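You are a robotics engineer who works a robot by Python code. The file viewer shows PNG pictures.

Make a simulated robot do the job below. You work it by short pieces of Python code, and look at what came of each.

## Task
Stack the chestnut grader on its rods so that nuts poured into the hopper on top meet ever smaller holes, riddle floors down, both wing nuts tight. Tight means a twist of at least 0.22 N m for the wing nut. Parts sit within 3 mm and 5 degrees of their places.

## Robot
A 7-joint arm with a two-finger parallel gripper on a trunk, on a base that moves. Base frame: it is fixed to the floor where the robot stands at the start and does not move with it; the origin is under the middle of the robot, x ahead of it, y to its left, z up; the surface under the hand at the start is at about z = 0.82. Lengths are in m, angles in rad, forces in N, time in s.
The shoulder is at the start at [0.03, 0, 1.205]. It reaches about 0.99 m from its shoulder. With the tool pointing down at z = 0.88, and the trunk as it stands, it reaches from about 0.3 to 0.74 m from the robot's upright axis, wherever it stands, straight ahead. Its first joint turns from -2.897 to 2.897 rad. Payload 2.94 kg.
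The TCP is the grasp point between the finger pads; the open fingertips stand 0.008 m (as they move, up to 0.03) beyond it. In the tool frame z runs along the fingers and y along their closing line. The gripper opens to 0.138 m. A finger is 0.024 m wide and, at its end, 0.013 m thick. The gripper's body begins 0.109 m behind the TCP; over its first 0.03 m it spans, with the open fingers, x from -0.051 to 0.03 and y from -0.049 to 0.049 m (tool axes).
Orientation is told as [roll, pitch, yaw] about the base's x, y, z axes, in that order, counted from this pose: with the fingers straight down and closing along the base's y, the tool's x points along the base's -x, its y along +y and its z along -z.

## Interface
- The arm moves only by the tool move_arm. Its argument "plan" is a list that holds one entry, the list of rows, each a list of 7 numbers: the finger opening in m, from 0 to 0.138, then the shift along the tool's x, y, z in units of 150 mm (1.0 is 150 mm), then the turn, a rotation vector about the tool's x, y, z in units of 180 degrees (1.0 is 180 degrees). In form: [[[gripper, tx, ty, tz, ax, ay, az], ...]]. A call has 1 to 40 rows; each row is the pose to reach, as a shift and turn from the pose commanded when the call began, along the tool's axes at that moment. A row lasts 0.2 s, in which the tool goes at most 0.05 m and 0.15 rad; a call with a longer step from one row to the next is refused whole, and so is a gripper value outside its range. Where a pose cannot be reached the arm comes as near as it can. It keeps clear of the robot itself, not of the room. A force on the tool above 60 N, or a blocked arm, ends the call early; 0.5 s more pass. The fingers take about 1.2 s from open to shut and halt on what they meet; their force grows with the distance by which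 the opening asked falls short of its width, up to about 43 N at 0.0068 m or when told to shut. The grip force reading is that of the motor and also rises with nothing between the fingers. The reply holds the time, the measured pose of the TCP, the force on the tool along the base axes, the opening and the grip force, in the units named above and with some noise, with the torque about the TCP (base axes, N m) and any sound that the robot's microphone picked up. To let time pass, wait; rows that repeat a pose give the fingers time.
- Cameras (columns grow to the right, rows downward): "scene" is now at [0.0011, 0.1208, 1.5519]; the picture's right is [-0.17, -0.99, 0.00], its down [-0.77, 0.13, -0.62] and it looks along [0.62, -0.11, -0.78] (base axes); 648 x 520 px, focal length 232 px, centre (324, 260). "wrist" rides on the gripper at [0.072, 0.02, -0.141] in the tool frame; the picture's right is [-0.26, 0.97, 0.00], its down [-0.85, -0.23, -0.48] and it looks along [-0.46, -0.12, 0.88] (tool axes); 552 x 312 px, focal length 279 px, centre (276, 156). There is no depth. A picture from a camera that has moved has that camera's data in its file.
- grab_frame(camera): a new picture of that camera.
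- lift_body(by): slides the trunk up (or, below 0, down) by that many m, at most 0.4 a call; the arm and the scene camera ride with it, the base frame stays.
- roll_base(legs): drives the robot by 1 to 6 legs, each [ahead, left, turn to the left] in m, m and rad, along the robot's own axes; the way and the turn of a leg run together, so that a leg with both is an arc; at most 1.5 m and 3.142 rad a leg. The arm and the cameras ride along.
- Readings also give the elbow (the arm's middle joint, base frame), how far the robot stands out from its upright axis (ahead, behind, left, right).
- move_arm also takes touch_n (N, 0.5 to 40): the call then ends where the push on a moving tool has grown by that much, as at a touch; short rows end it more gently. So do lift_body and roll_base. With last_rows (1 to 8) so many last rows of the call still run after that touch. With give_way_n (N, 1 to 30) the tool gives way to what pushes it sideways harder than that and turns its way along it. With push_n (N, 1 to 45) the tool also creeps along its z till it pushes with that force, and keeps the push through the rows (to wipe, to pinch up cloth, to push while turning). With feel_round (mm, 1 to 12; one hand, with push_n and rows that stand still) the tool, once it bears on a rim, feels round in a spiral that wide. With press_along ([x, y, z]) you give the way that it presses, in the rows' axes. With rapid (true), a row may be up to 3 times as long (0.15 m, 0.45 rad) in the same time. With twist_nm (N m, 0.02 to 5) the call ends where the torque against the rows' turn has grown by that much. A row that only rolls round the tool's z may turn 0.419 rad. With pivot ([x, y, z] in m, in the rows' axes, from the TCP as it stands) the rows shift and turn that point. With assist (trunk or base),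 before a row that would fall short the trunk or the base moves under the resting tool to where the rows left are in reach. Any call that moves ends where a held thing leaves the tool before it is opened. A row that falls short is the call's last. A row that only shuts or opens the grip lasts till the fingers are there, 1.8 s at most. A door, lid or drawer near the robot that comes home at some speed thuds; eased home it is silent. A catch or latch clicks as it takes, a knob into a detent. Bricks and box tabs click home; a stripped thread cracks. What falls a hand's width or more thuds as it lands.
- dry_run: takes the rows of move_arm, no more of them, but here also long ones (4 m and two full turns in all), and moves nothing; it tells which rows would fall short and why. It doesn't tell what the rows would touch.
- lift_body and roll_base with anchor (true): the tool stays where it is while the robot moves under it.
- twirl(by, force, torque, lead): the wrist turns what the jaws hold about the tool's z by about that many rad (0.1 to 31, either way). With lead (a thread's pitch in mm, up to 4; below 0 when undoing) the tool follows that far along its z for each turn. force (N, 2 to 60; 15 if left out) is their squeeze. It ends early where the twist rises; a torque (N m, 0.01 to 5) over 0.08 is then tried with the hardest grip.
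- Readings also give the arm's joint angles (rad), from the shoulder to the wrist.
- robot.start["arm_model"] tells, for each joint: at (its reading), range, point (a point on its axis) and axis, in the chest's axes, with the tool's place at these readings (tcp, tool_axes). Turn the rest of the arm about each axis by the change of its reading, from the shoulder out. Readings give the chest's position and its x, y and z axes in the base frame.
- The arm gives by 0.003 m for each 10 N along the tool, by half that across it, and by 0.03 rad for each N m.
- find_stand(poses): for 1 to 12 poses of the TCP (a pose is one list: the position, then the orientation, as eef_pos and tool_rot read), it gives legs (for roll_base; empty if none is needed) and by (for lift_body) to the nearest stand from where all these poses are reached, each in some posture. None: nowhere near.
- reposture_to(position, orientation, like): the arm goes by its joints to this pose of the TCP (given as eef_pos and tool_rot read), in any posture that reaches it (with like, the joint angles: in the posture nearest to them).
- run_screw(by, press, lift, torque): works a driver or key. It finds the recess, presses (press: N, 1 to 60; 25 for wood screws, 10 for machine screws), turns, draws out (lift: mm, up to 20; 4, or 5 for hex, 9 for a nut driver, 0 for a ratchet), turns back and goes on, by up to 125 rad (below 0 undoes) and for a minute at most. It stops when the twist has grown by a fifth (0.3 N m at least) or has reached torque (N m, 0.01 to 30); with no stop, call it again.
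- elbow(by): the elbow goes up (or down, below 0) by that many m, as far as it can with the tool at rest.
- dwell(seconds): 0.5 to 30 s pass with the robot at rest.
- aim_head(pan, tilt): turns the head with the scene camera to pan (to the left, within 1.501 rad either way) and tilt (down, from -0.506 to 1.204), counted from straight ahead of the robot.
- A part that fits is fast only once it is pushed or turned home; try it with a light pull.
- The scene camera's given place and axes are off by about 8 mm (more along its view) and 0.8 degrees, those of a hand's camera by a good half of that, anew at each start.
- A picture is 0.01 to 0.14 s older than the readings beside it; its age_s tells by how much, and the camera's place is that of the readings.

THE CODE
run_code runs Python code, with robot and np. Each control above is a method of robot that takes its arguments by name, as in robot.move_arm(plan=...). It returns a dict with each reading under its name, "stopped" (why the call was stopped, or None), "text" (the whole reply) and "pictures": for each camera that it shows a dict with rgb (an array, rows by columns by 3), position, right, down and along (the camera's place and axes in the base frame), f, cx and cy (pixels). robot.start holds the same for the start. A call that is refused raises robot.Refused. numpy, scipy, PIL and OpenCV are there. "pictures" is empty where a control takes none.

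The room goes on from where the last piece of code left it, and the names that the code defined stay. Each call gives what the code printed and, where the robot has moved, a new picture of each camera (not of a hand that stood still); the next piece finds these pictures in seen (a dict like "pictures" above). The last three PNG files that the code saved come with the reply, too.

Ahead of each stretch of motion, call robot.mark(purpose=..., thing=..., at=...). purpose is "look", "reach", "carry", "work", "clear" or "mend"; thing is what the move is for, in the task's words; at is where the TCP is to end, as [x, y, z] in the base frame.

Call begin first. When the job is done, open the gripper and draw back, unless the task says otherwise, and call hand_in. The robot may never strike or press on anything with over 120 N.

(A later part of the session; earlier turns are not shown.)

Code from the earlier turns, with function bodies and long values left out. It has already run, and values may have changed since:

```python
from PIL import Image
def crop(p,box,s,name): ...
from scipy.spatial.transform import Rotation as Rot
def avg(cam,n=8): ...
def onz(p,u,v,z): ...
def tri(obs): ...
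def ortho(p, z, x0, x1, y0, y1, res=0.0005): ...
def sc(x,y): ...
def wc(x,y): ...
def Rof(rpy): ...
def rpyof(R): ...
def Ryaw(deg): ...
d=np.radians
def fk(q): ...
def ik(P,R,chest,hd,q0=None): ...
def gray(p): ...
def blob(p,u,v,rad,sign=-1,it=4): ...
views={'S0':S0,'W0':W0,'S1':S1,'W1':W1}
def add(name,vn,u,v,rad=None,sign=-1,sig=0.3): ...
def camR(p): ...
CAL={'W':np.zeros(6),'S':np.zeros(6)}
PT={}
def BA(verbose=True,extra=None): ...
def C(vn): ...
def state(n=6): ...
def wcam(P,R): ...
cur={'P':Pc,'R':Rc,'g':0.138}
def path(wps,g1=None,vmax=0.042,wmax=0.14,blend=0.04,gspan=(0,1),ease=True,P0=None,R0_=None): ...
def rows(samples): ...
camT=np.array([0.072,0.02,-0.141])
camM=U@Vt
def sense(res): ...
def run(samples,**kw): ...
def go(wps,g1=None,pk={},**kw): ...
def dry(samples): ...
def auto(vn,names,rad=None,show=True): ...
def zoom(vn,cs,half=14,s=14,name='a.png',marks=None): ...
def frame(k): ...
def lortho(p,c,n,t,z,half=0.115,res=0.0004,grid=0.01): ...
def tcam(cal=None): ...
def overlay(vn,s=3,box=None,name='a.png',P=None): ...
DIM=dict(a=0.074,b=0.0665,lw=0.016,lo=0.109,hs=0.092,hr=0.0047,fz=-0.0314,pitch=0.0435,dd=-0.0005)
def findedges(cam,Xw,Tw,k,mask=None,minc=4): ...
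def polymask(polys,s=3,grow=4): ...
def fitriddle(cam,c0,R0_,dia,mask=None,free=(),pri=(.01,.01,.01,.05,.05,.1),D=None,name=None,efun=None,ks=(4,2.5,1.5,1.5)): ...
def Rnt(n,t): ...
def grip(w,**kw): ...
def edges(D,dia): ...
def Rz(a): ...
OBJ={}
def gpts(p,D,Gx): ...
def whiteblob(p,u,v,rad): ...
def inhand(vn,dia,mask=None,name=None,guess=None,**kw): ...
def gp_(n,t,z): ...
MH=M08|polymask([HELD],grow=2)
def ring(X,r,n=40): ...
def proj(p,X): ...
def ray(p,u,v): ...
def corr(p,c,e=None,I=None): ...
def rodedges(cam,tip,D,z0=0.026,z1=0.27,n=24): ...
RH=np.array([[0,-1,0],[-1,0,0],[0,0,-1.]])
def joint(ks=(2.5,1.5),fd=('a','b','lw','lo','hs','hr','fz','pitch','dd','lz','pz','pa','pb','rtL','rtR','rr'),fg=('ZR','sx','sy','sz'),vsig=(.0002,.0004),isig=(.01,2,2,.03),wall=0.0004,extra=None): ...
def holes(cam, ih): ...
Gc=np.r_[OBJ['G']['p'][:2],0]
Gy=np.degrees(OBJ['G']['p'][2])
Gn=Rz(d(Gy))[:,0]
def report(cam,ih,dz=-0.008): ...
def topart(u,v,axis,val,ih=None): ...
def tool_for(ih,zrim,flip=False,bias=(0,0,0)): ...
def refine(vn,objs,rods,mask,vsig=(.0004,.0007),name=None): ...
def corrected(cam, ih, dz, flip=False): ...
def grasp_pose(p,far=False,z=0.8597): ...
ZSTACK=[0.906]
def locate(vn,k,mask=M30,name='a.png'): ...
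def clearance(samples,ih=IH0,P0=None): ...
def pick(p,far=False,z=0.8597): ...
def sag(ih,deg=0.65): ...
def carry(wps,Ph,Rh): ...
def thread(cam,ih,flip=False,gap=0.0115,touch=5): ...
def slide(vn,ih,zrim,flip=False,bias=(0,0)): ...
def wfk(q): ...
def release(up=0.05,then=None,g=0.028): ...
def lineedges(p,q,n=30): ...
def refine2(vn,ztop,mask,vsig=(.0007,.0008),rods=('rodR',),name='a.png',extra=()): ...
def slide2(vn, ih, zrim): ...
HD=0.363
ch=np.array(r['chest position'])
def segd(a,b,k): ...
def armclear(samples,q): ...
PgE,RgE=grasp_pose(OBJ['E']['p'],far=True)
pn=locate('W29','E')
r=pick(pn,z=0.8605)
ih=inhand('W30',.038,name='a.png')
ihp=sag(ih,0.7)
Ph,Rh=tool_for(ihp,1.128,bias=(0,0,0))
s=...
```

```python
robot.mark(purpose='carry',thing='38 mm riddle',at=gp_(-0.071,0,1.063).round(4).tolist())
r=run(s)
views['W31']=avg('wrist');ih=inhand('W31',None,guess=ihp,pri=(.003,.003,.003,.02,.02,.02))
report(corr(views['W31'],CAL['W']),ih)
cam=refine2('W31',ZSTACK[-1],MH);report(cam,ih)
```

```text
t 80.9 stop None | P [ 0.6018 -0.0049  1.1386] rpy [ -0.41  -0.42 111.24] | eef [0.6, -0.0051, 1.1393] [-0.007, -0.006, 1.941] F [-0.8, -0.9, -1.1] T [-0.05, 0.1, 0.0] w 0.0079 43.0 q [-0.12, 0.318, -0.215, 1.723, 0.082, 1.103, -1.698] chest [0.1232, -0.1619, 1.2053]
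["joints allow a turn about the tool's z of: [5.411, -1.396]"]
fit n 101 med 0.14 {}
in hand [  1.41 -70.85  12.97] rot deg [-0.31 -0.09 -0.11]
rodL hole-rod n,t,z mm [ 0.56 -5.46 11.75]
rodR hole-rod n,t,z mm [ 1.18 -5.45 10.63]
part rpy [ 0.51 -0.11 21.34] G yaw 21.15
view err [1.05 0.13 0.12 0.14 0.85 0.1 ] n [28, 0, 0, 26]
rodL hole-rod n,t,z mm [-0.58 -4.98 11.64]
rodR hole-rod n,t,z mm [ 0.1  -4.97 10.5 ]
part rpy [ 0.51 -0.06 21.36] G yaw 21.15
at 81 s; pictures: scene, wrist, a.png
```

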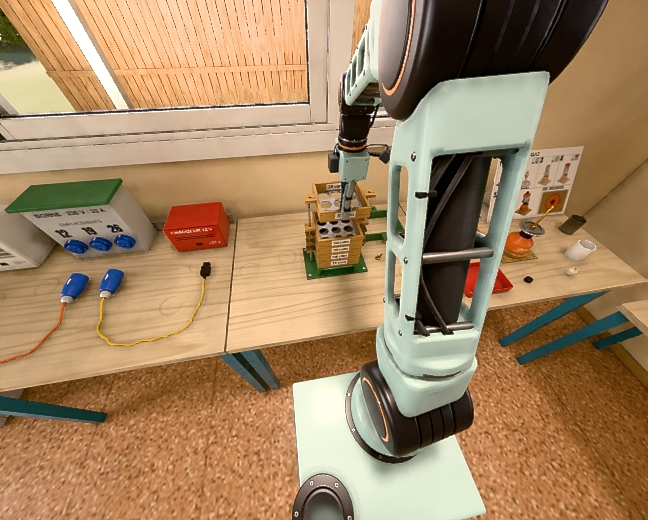

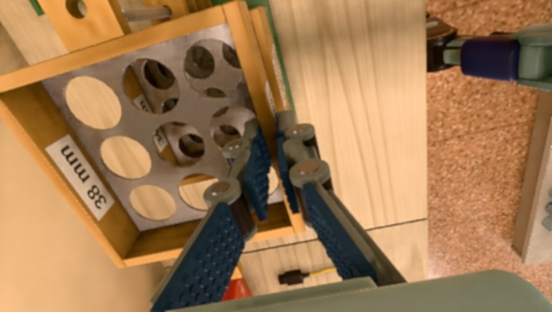

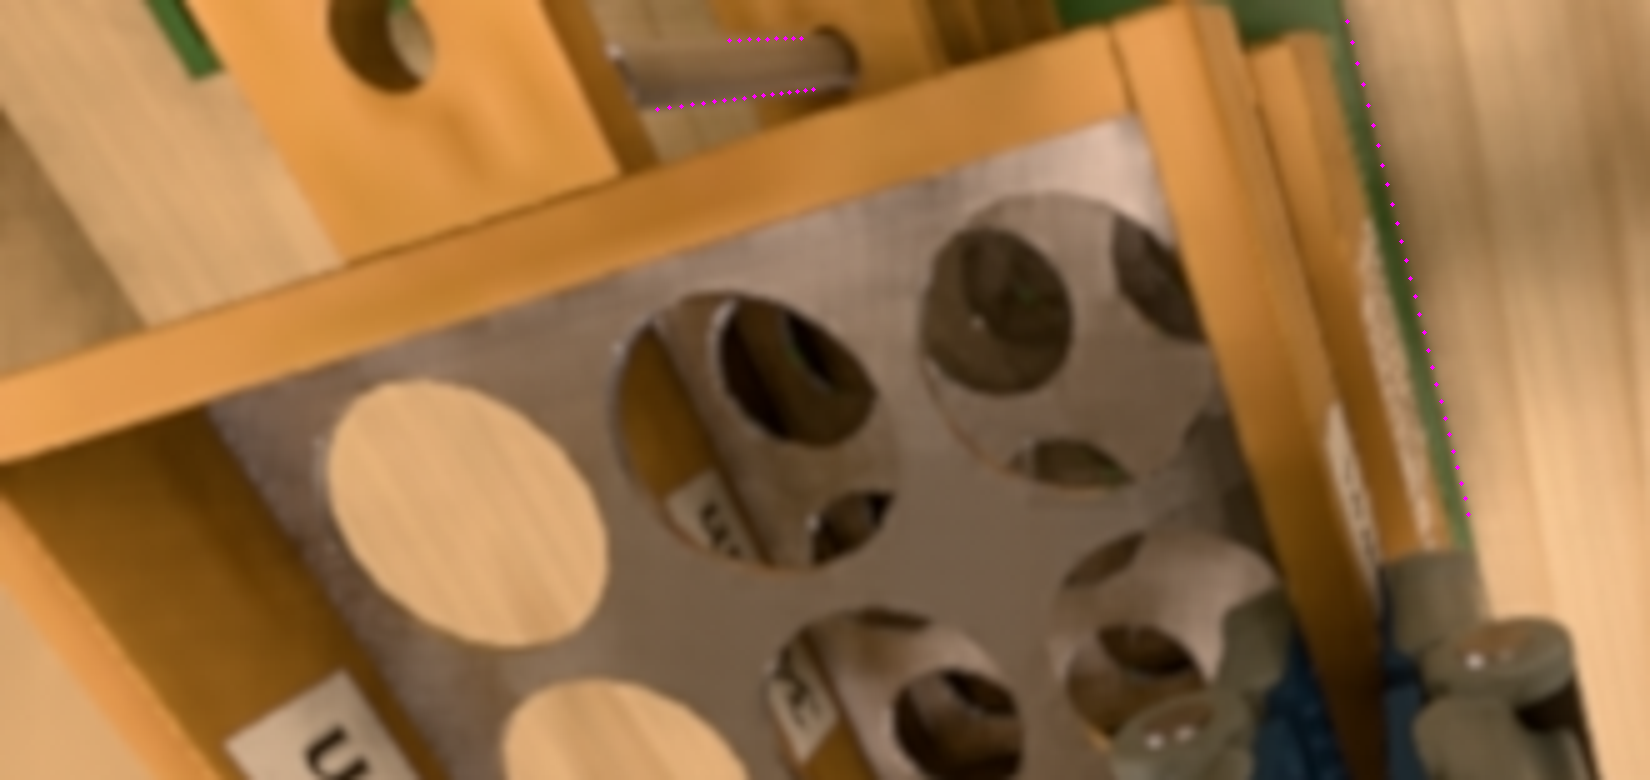

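```python
r=thread(cam,ih,gap=0.011)
views['W32']=avg('wrist');c,_=report(corr(views['W32'],CAL['W']),ih)
if not r['stopped'] and c[2]<1.104:
    r=slide2('W32',ih,1.050)
    views['W33']=avg('wrist');a=inhand('W33',None,guess=ih);c,_=report(corr(views['W33'],CAL['W']),a);print(c)
```

```text
t 82.7 stop None | P [5.9940e-01 6.0000e-04 1.1129e+00] rpy [ -0.77  -0.12 111.31] | eef [0.5999, 0.0001, 1.1123] [-0.014, -0.001, 1.941] F [-0.2, 0.7, -0.5] T [-0.08, 0.0, 0.0] w 0.0079 43.0 q [-0.127, 0.342, -0.206, 1.77, 0.084, 1.025, -1.686] chest [0.1236, -0.1607, 1.2051]
["joints allow a turn about the tool's z of: [5.411, -1.396]"]
rodL hole-rod n,t,z mm [  0.32   0.53 -13.94]
rodR hole-rod n,t,z mm [  1.18   0.54 -14.08]
part rpy [ 0.2  -0.46 21.42] G yaw 21.15
t 83.8 stop None | P [ 6.0300e-01 -3.0000e-04  1.0883e+00] rpy [ -4.18   0.3  111.83] | eef [0.6025, -0.0006, 1.0885] [-0.073, 0.008, 1.949] F [-1.8, -4.6, 41.0] T [0.05, -1.13, 0.25] w 0.0106 43.1 q [-0.122, 0.354, -0.197, 1.843, 0.084, 0.885, -1.696] chest [0.1201, -0.1632, 1.2054]
["joints allow a turn about the tool's z of: [5.411, -2.269]"]
fit n 41 med 0.23 {}
in hand [  1.34 -69.41  12.83] rot deg [ 0.59  0.36 -0.37]
rodL hole-rod n,t,z mm [  1.91  -1.09 -35.74]
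rodR hole-rod n,t,z mm [  5.21  -1.05 -33.  ]
part rpy [-0.69 -4.77 22.24] G yaw 21.15
[0.66868763 0.02451885 1.08052581]
at 84 s; pictures: scene, wrist
```

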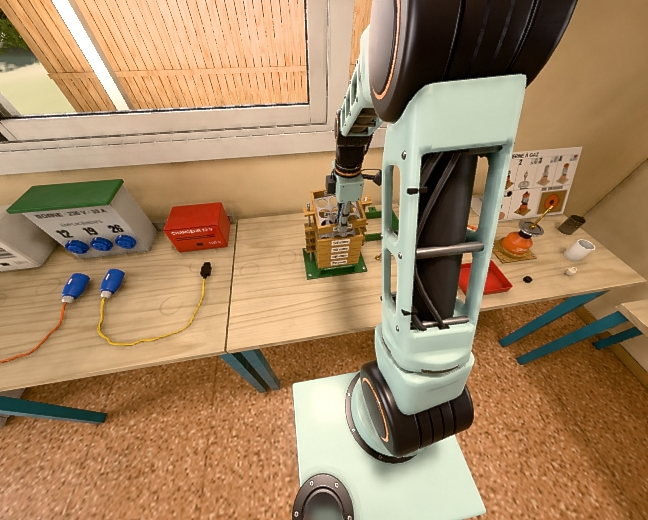

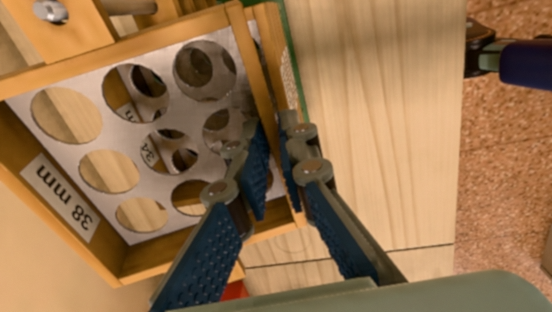

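```python
print(r['text'])
g0=(np.array([0.0014,-0.0708,0.003]),Rot.from_rotvec([d(8),0,0]).as_matrix()@RH)
a=inhand('W33',None,guess=g0,name='a.png',pri=(.005,.005,.01,.1,.1,.05),ks=(10,7,4,2.5,1.5));c,_=report(corr(views['W33'],CAL['W']),a);print(c)
crop(avg('scene'),(295,170,395,285),10,'b.png')
p=views['W32'];crop(p,(0,0,276,156),5,'c.png')
```

```text
time_s: 83.8
eef_pos: [0.6025, -0.0006, 1.0885]
tool_rot: [-0.073, 0.008, 1.949]
contact_force: [-1.8, -4.6, 41.0]
ft_torque: [0.05, -1.13, 0.25]
gripper_width: 0.0106
grasp_force: 43.1
joint angles: [-0.122, 0.354, -0.197, 1.843, 0.084, 0.885, -1.696]
elbow: [0.2912, -0.0859, 1.5305]
joints allow a turn about the tool's z of: [5.411, -2.269]
trunk travel left (down, up): [-0.426, 0.028]
robot x, y, heading: [0.1258, -0.1627, 0.363]
stands out: [0.545, 0.283, 0.283, 0.283]
chest position: [0.1201, -0.1632, 1.2054]
chest axes: [[0.9343, 0.3565, 0.0039], [-0.3565, 0.9343, 0.0003], [-0.0035, -0.0017, 1.0]]
head pan, tilt: [-0.173, 0.897]
fit n 72 med 0.19 {}
in hand [  0.48 -67.59   0.49] rot deg [ 8.5   4.94 -0.62]
rodL hole-rod n,t,z mm [  1.01  -1.19 -30.72]
rodR hole-rod n,t,z mm [  2.84  -0.4  -13.28]
part rpy [ -5.4  -12.63  22.91] G yaw 21.15
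[0.66582154 0.0243658  1.09269567]
at 84 s; pictures: a.png, b.png, c.png
```

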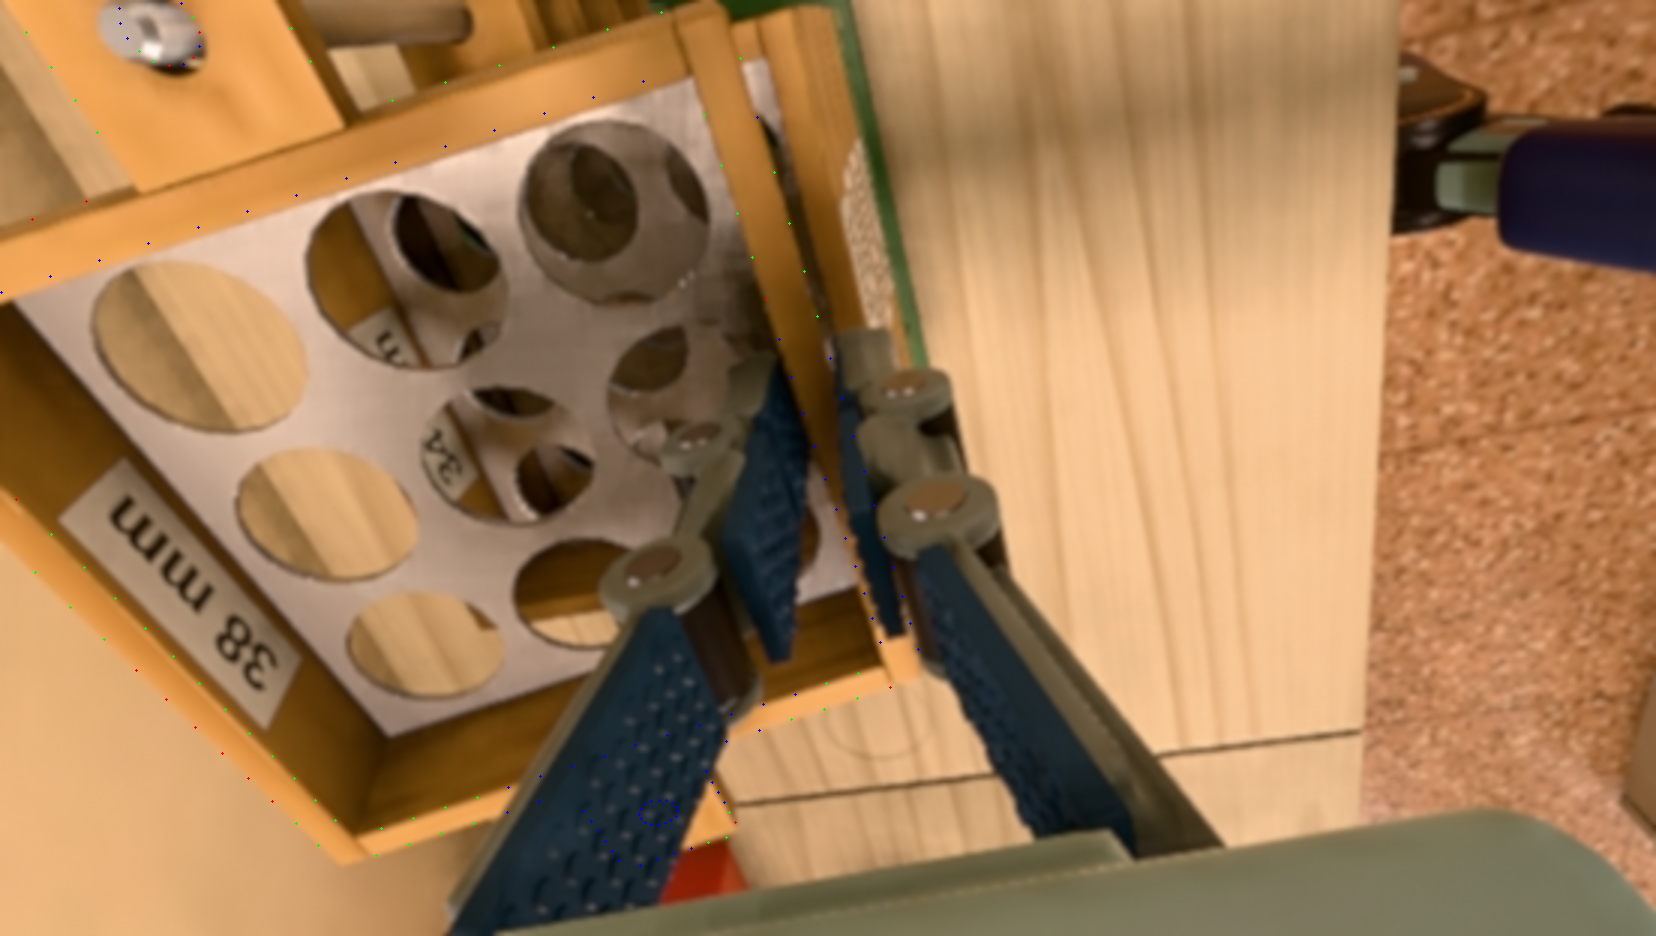

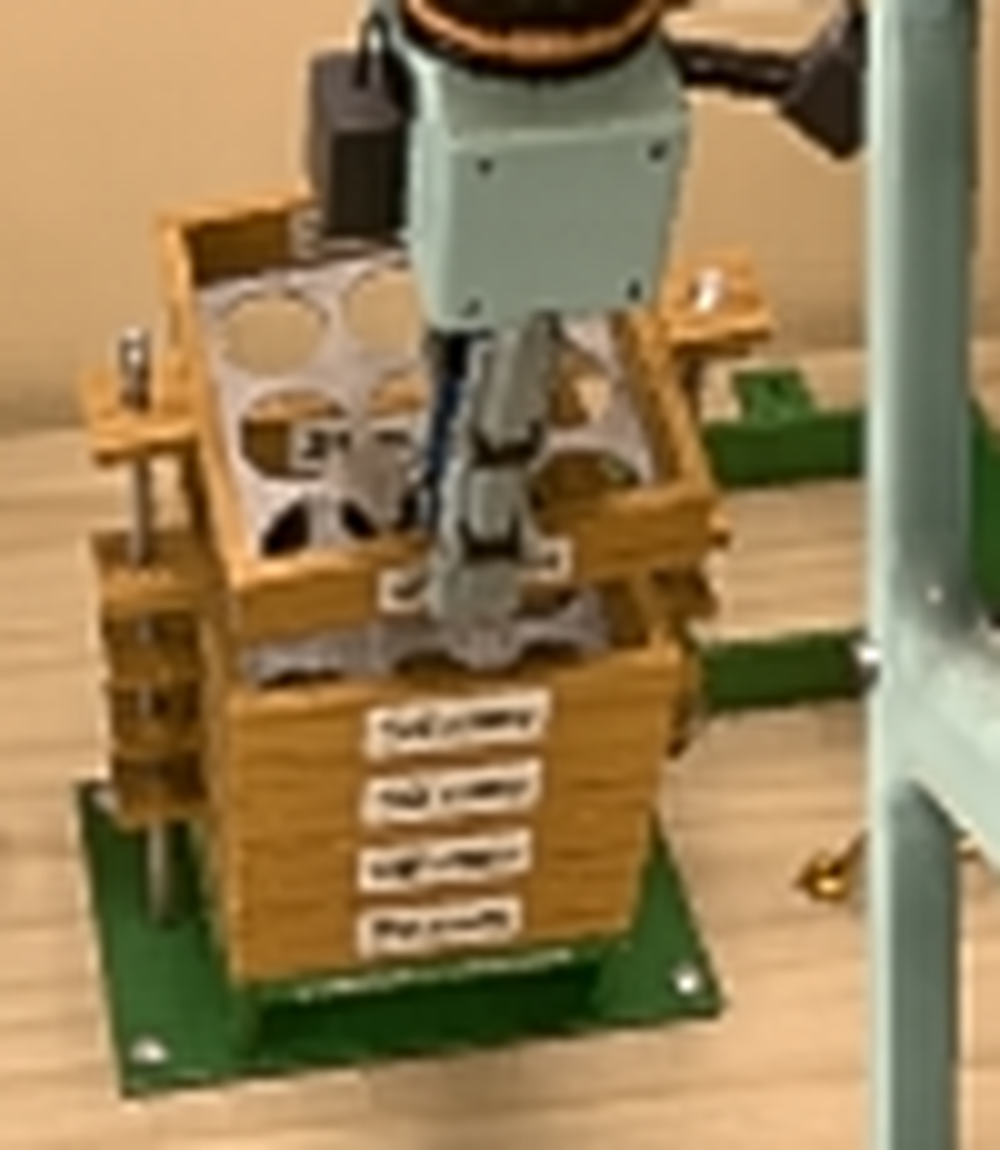

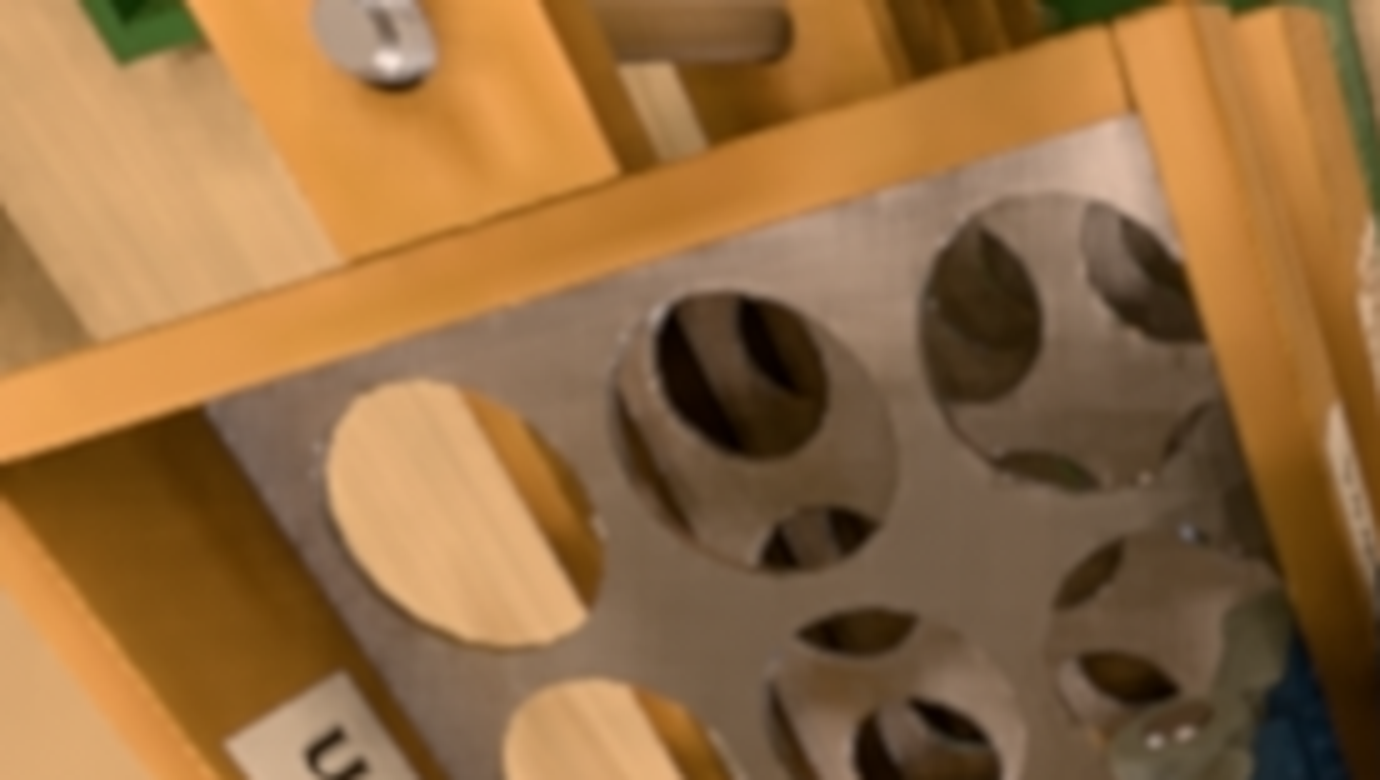

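```python
def pose_of(vn):
    p=views[vn];R=camR(p)@camM.T;return p['position']-R@camT,R
P32,R32=pose_of('W32');c32,_=holes(corr(views['W32'],CAL['W']),ih)
Pcmd=P32+[0,0,1.056-c32[2]];print(Pcmd)
cur['P'],cur['R']=Pcmd,R32
tgt=np.r_[P32[:2],1.104]-0.0008*Gn
robot.mark(purpose='mend',thing='38 mm riddle',at=tgt.round(4).tolist())
r=run([(0.0,Pcmd+(tgt-Pcmd)*a_,R32) for a_ in(0.2,0.45,0.7,0.88,1.0)])
views['W34']=avg('wrist')
g0=(np.array([0.0008,-0.0708,0.010]),Rot.from_rotvec([d(0.5),d(4),0]).as_matrix()@RH)
a=inhand('W34',None,guess=g0,name='a.png',pri=(.005,.005,.01,.1,.1,.05),ks=(10,7,4,2.5,1.5));c,_=report(corr(views['W34'],CAL['W']),a);print(c)
```

```text
[5.99429442e-01 5.98480035e-04 1.06801581e+00]
t 85.3 stop None | P [ 5.9920e-01 -4.0000e-04  1.1032e+00] rpy [ -0.72  -0.41 111.26] | eef [0.6003, -0.0008, 1.1025] [-0.013, -0.004, 1.941] F [0.9, -1.1, -2.0] T [-0.03, 0.13, -0.04] w 0.0082 42.4 q [-0.113, 0.354, -0.192, 1.78, 0.086, 1.004, -1.689] chest [0.123, -0.162, 1.2054]
["joints allow a turn about the tool's z of: [5.411, -1.396]"]
fit n 85 med 0.16 {}
in hand [  0.4  -71.21  12.58] rot deg [-0.99  4.29 -0.12]
rodL hole-rod n,t,z mm [  0.1   -0.07 -29.91]
rodR hole-rod n,t,z mm [  0.8    0.36 -16.9 ]
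part rpy [-3.89  0.27 21.35] G yaw 21.15
[0.66584294 0.02521246 1.09150192]
at 85 s; pictures: scene, wrist, a.png
```

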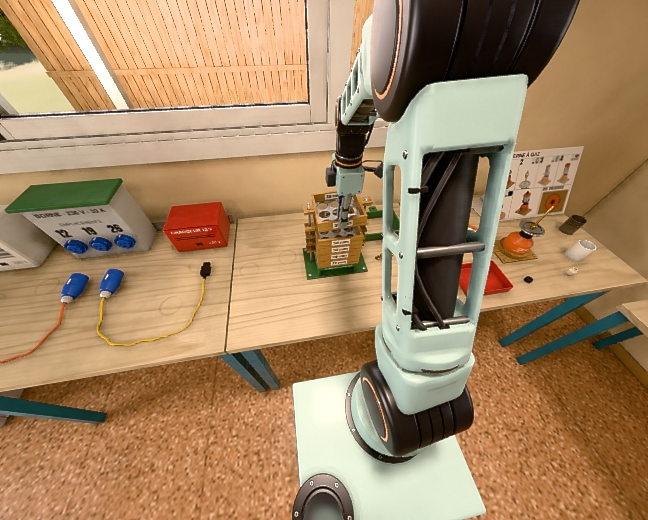

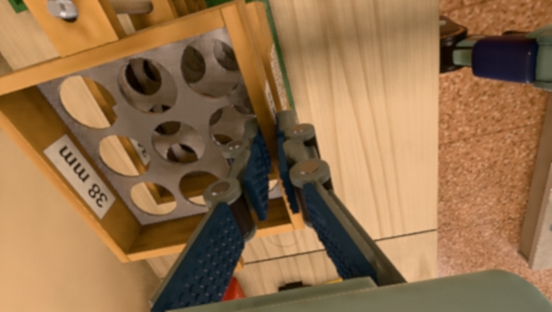

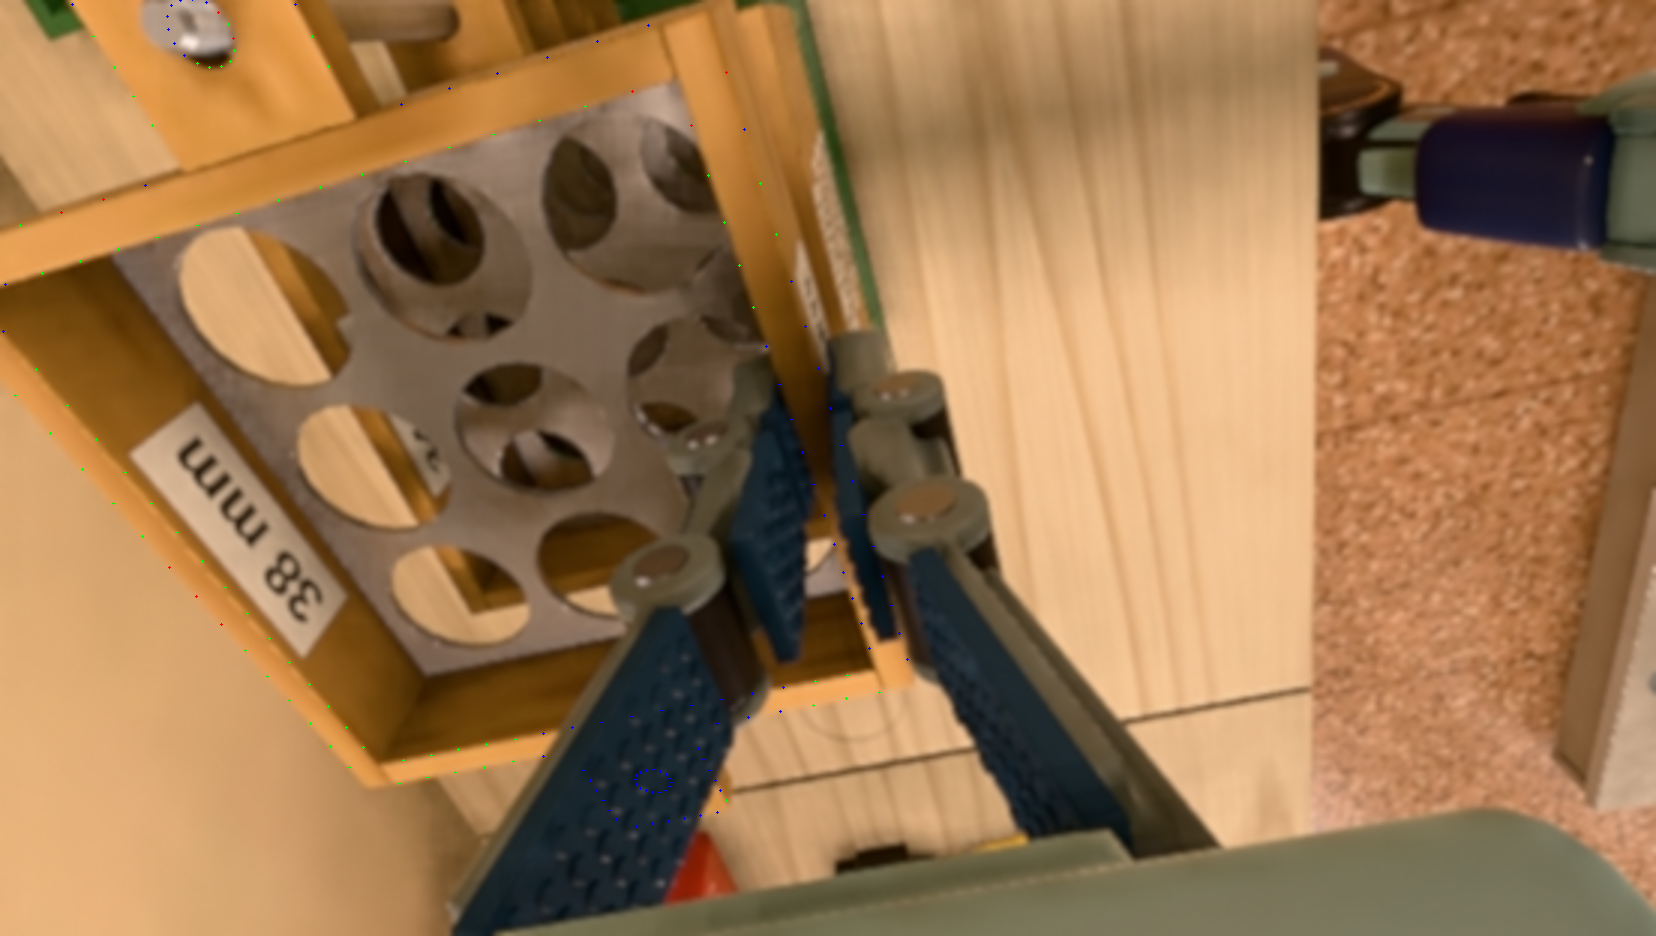

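```python
ih=a
cam=refine2('W34',ZSTACK[-1],MH);c,Rp=report(cam,ih)
Rd=Rz(d(Gy))@Rp.T;zl=(c+Rp@[0,DIM['hs'],0])[2]
ct=np.r_[Gc[:2],zl-0.001];Pt=ct+Rd@(cur['P']-c);Rt=Rd@cur['R'];print(Pt-cur['P'],np.degrees(rpyof(Rt)))
s=path([(Pt,Rt)],0.0,vmax=0.003,wmax=0.02,ease=False)+[(0.0,Pt+[0,0,-z],Rt) for z in(0.004,0.009,0.014,0.019)]
r=run(s,touch_n=5)
views['W35']=avg('wrist');a=inhand('W35',None,guess=ih,name='a.png');c,_=report(corr(views['W35'],CAL['W']),a);print(c)
```

```text
view err [ 0.52 -0.16 -0.07  0.11  0.27  0.1 ] n [26, 0, 0, 7]
rodL hole-rod n,t,z mm [ -0.5   -0.1  -29.96]
rodR hole-rod n,t,z mm [  0.21   0.32 -16.94]
part rpy [-3.89  0.29 21.35] G yaw 21.15
[ 0.00047099 -0.00108163 -0.00760088] [ -1.00653057  -4.29716483 111.06321218]
t 87.2 stop None | P [ 5.9910e-01 -9.0000e-04  1.0772e+00] rpy [ -0.99  -3.98 110.91] | eef [0.5991, -0.0001, 1.0762] [-0.016, -0.071, 1.934] F [0.3, 0.2, -1.3] T [-0.04, 0.11, 0.02] w 0.0082 42.8 q [-0.056, 0.386, -0.169, 1.819, 0.166, 0.941, -1.768] chest [0.123, -0.162, 1.2054]
["joints allow a turn about the tool's z of: [5.411, -1.396]"]
fit n 84 med 0.15 {}
in hand [  0.15 -71.13  12.33] rot deg [-0.84  4.4  -0.18]
rodL hole-rod n,t,z mm [  0.39   0.7  -49.72]
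rodR hole-rod n,t,z mm [  0.06   0.71 -47.85]
part rpy [-0.42 -0.16 21.05] G yaw 21.15
[0.66555098 0.02518231 1.06613712]
at 87 s; pictures: scene, wrist, a.png
```

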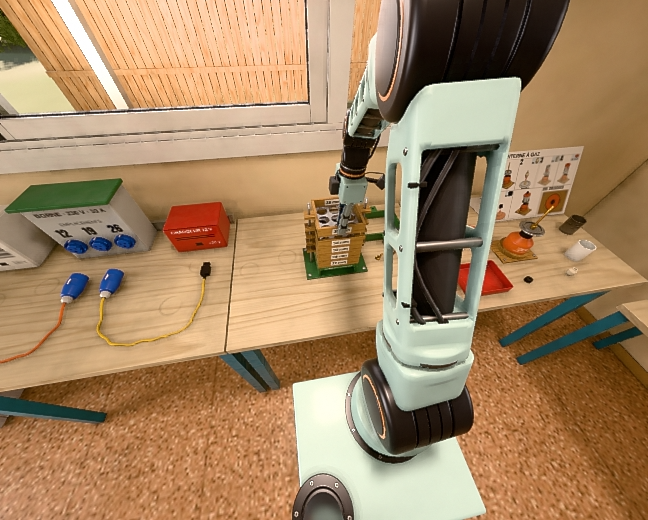

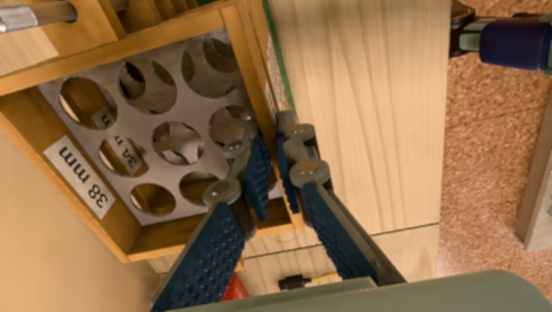

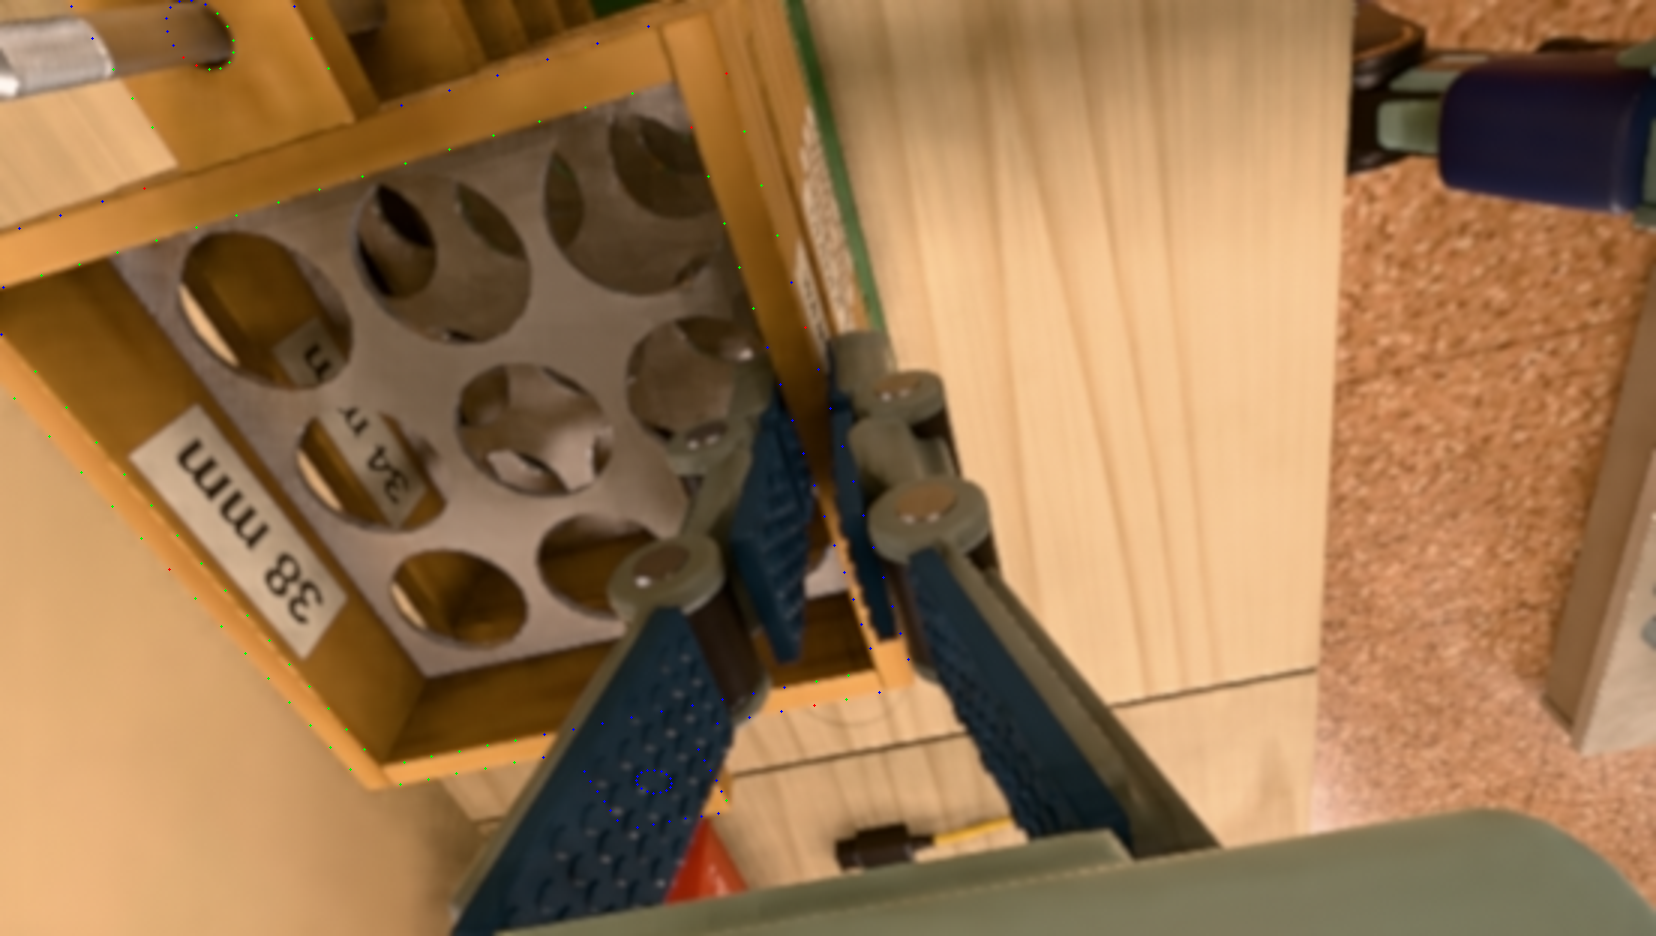

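```python
robot.mark(purpose='carry',thing='38 mm riddle',at=(cur['P']-[0,0,0.016]).round(4).tolist())
P0=cur['P'].copy()
r=run([(0.0,P0+[0,0,-z],cur['R']) for z in(0.005,0.010,0.013,0.015,0.017,0.019,0.021,0.023)],touch_n=8)
views['W36']=avg('wrist');a=inhand('W36',None,guess=ih);c,_=report(corr(views['W36'],CAL['W']),a);print(c)
# hopper: measure it from the earlier pictures
for vn,box in(('W2',(50,0,200,150)),('W0',(210,190,320,280)),('W1',(130,120,245,220))):
    crop(views[vn],box,10,'h%s.png'%vn)
```

```text
t 89.2 stop stopped in row 7: the force on the tool changed by as much as was asked; the commanded pose now lies on the row's line, as far along as the tool got | P [ 0.5979 -0.0015  1.0619] rpy [ -0.83  -4.58 110.88] | eef [0.5988, 0.0008, 1.0624] [-0.014, -0.079, 1.934] F [0.9, -0.7, 0.8] T [-0.13, 0.06, -0.06] w 0.0082 42.4 q [-0.042, 0.412, -0.159, 1.831, 0.182, 0.906, -1.785] chest [0.1229, -0.1621, 1.2054]
["joints allow a turn about the tool's z of: [5.411, -2.269]", "stopped in row 7: the force on the tool changed by as much as was asked; the commanded pose now lies on the row's line, as far along as the tool got"]
fit n 84 med 0.17 {}
in hand [  0.14 -71.25  12.39] rot deg [-0.65  4.32 -0.17]
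rodL hole-rod n,t,z mm [ -0.82   0.75 -64.2 ]
rodR hole-rod n,t,z mm [ -1.29   0.75 -64.51]
part rpy [ 0.26 -0.18 21.01] G yaw 21.15
[0.6643711  0.02467714 1.05056809]
at 89 s; pictures: scene, wrist, hW2.png, hW0.png, hW1.png
```

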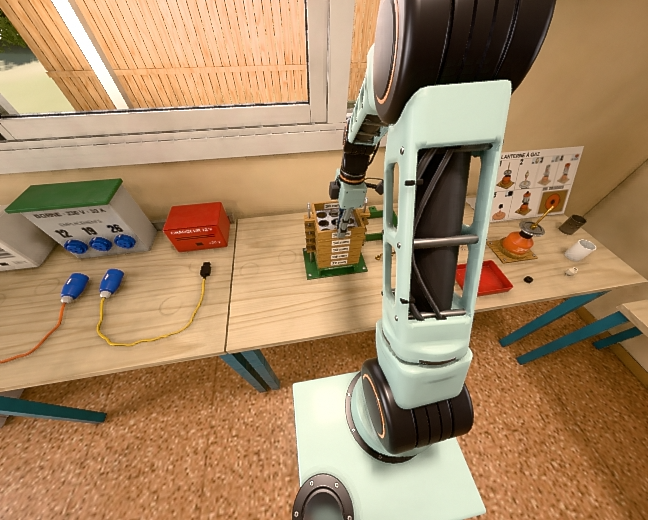

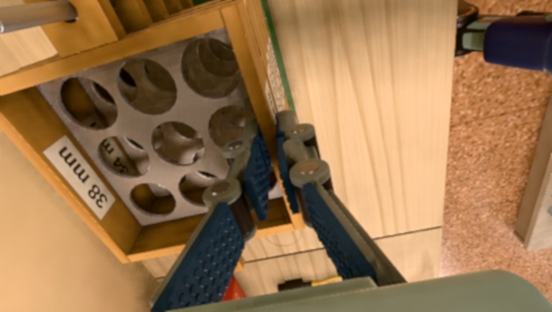

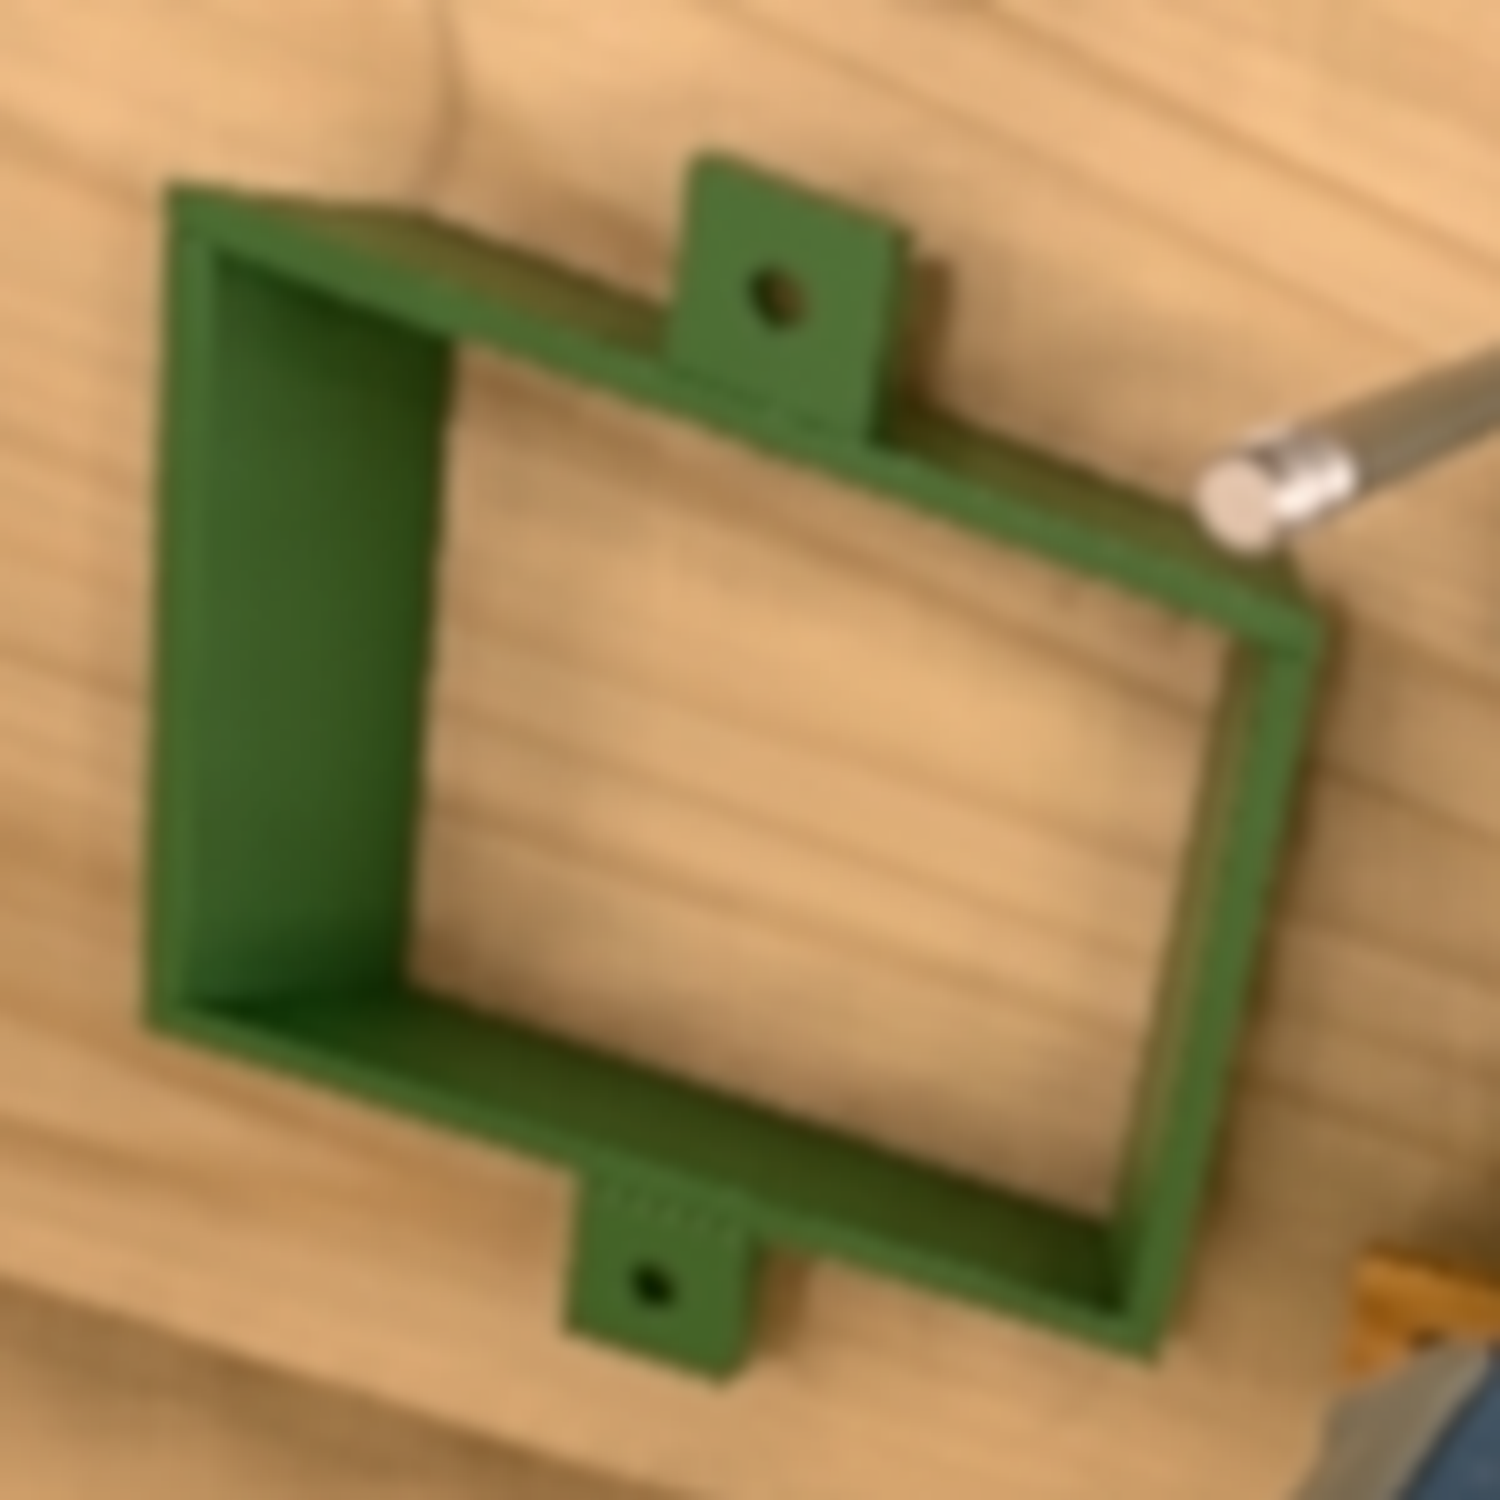

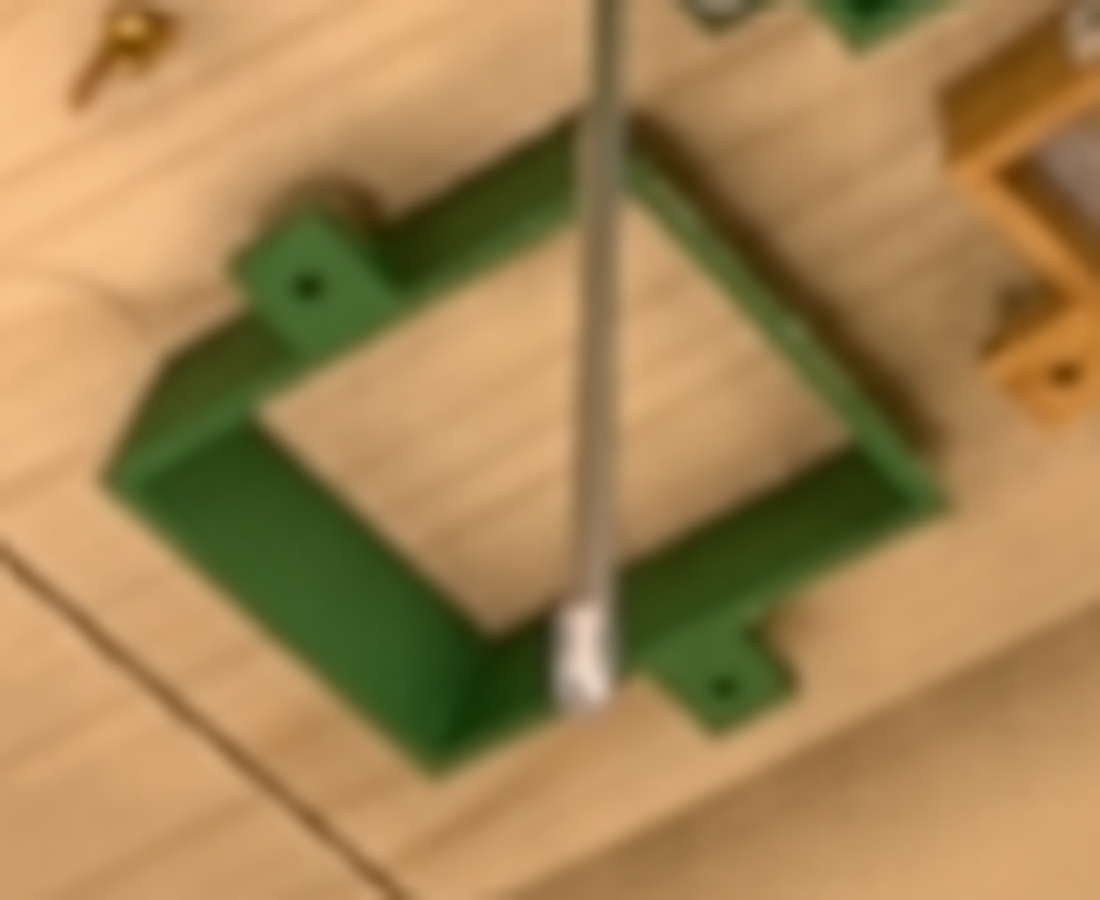

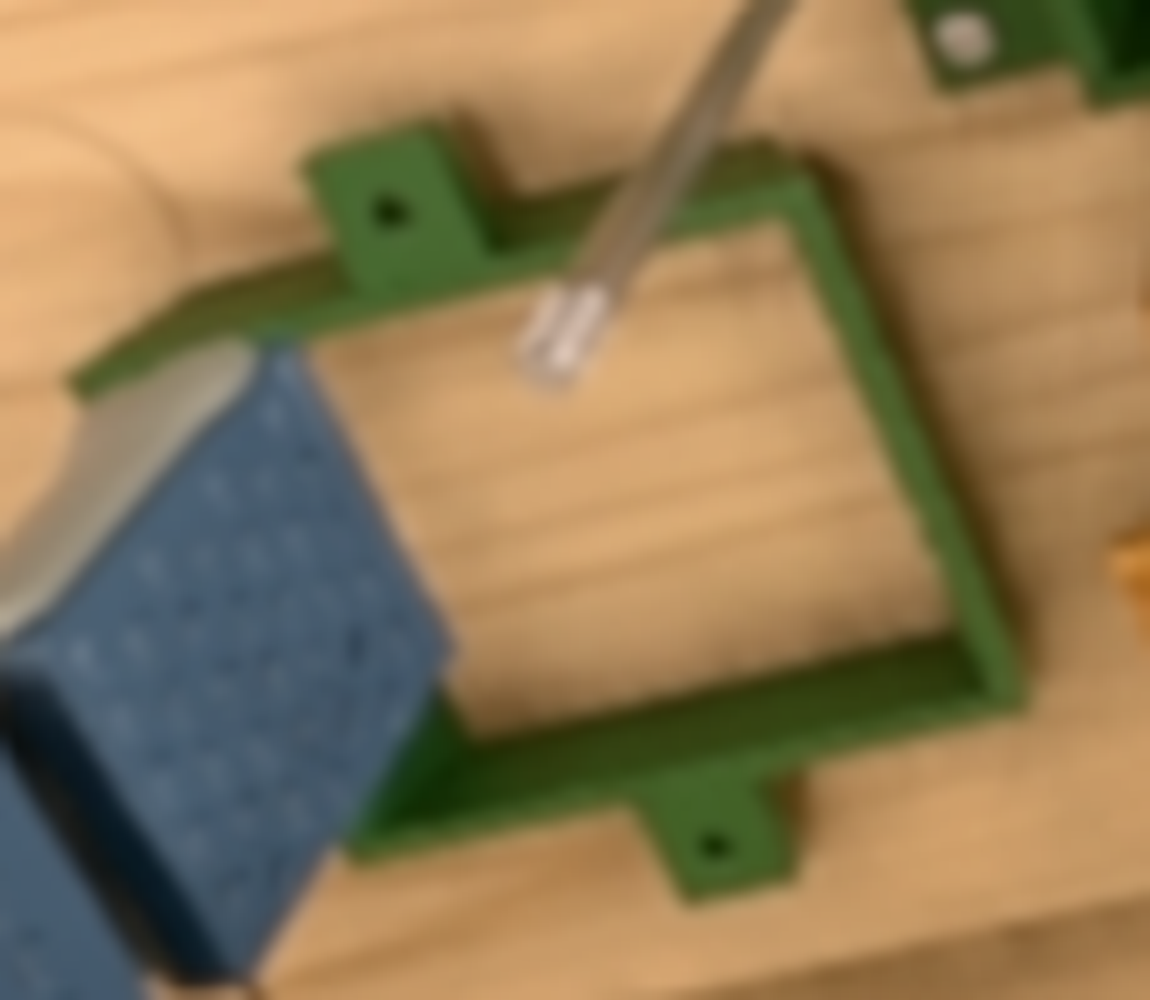

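```python
ZSTACK.append(1.0505)
def w2(x,y): return (C('W2'),50+x/10,y/10)
def w0(x,y): return (C('W0'),210+x/10,190+y/10)
def w1(x,y): return (C('W1'),130+x/10,120+y/10)
hp={'holeN':[w2(778,296),w0(309,287),w1(390,212)],'holeF':[w2(653,1287),w0(724,687),w1(714,846)],
'topNR':[w2(166,178),w0(98,482),w1(62,383)],'topFR':[w2(140,1026),w0(437,782),w1(358,866)],'topFL':[w2(1160,1366),w0(953,508),w1(1028,708)],'topNL':[w2(1330,616),w1(806,172)],
'botinFR':[w2(406,988),w0(492,640),w1(478,742)],'botNR':[w2(425,212),w0(170,355),w1(192,295)],'botinFL':[w2(1108,1220),(C('W0'),)+w0(870,435)[1:]],
'botNL':[w1(772,136),w2(1275,540)]}
H={k:tri(o) for k,o in hp.items()}
hc=(H['holeN'][0]+H['holeF'][0])/2;ht=H['holeN'][0]-H['holeF'][0];ht[2]=0;ht/=np.linalg.norm(ht)
hn=np.array([ht[1],-ht[0],0]);Rh_=Rnt(hn,ht);print(hc,hn,ht,np.degrees(np.arctan2(hn[1],hn[0])))
for k,(X,e) in H.items(): print(k,((Rh_.T@(X-hc))*1e3).round(1),e)
Image.fromarray(np.hstack([lortho(C('W2'),hc,hn,ht,z,half=.12,res=.0003) for z in(hc[2],0.8125)])).save('a.png')
```

```text
[ 0.89566768 -0.1416405   0.85207502] [-0.35901717  0.93333096  0.        ] [-0.93333096 -0.35901717  0.        ] 111.03984912221463
holeN [ 0.  93.4  1.4] [array([0. , 0.1]), array([0., 0.]), array([-0., -0.])]
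holeF [  0.  -93.4  -1.4] [array([ 0.1, -0.2]), array([ 0., -0.]), array([0. , 0.2])]
topNR [-91.9  74.1   1.5] [array([0.4, 0.8]), array([-0.3,  0.2]), array([-0. , -0.4])]
topFR [-92.  -75.7  -1.6] [array([1. , 0.3]), array([-0.1, -0.1]), array([-0.5,  0.3])]
topFL [ 93.6 -71.4   1.8] [array([-0.3, -0.5]), array([0.2, 0.1]), array([0.3, 0. ])]
topNL [93.6 77.9  1.5] [array([-0.1, -0.2]), array([0.1, 0.1])]
botinFR [-66.8 -68.3 -36.3] [array([ 0.2, -0.2]), array([ 0.2, -0.2]), array([-0.4,  0.3])]
botNR [-75.1  73.6 -37.5] [array([-0.1,  0.7]), array([-0.4,  0.4]), array([ 0.5, -0.7])]
botinFL [ 69.4 -68.1 -38.6] [array([0.3, 0.4]), array([-0.4, -0. ])]
botNL [ 71.   72.8 -45.4] [array([-0.5, -0.3]), array([0.3, 0.7])]
at 89 s; pictures: a.png
```

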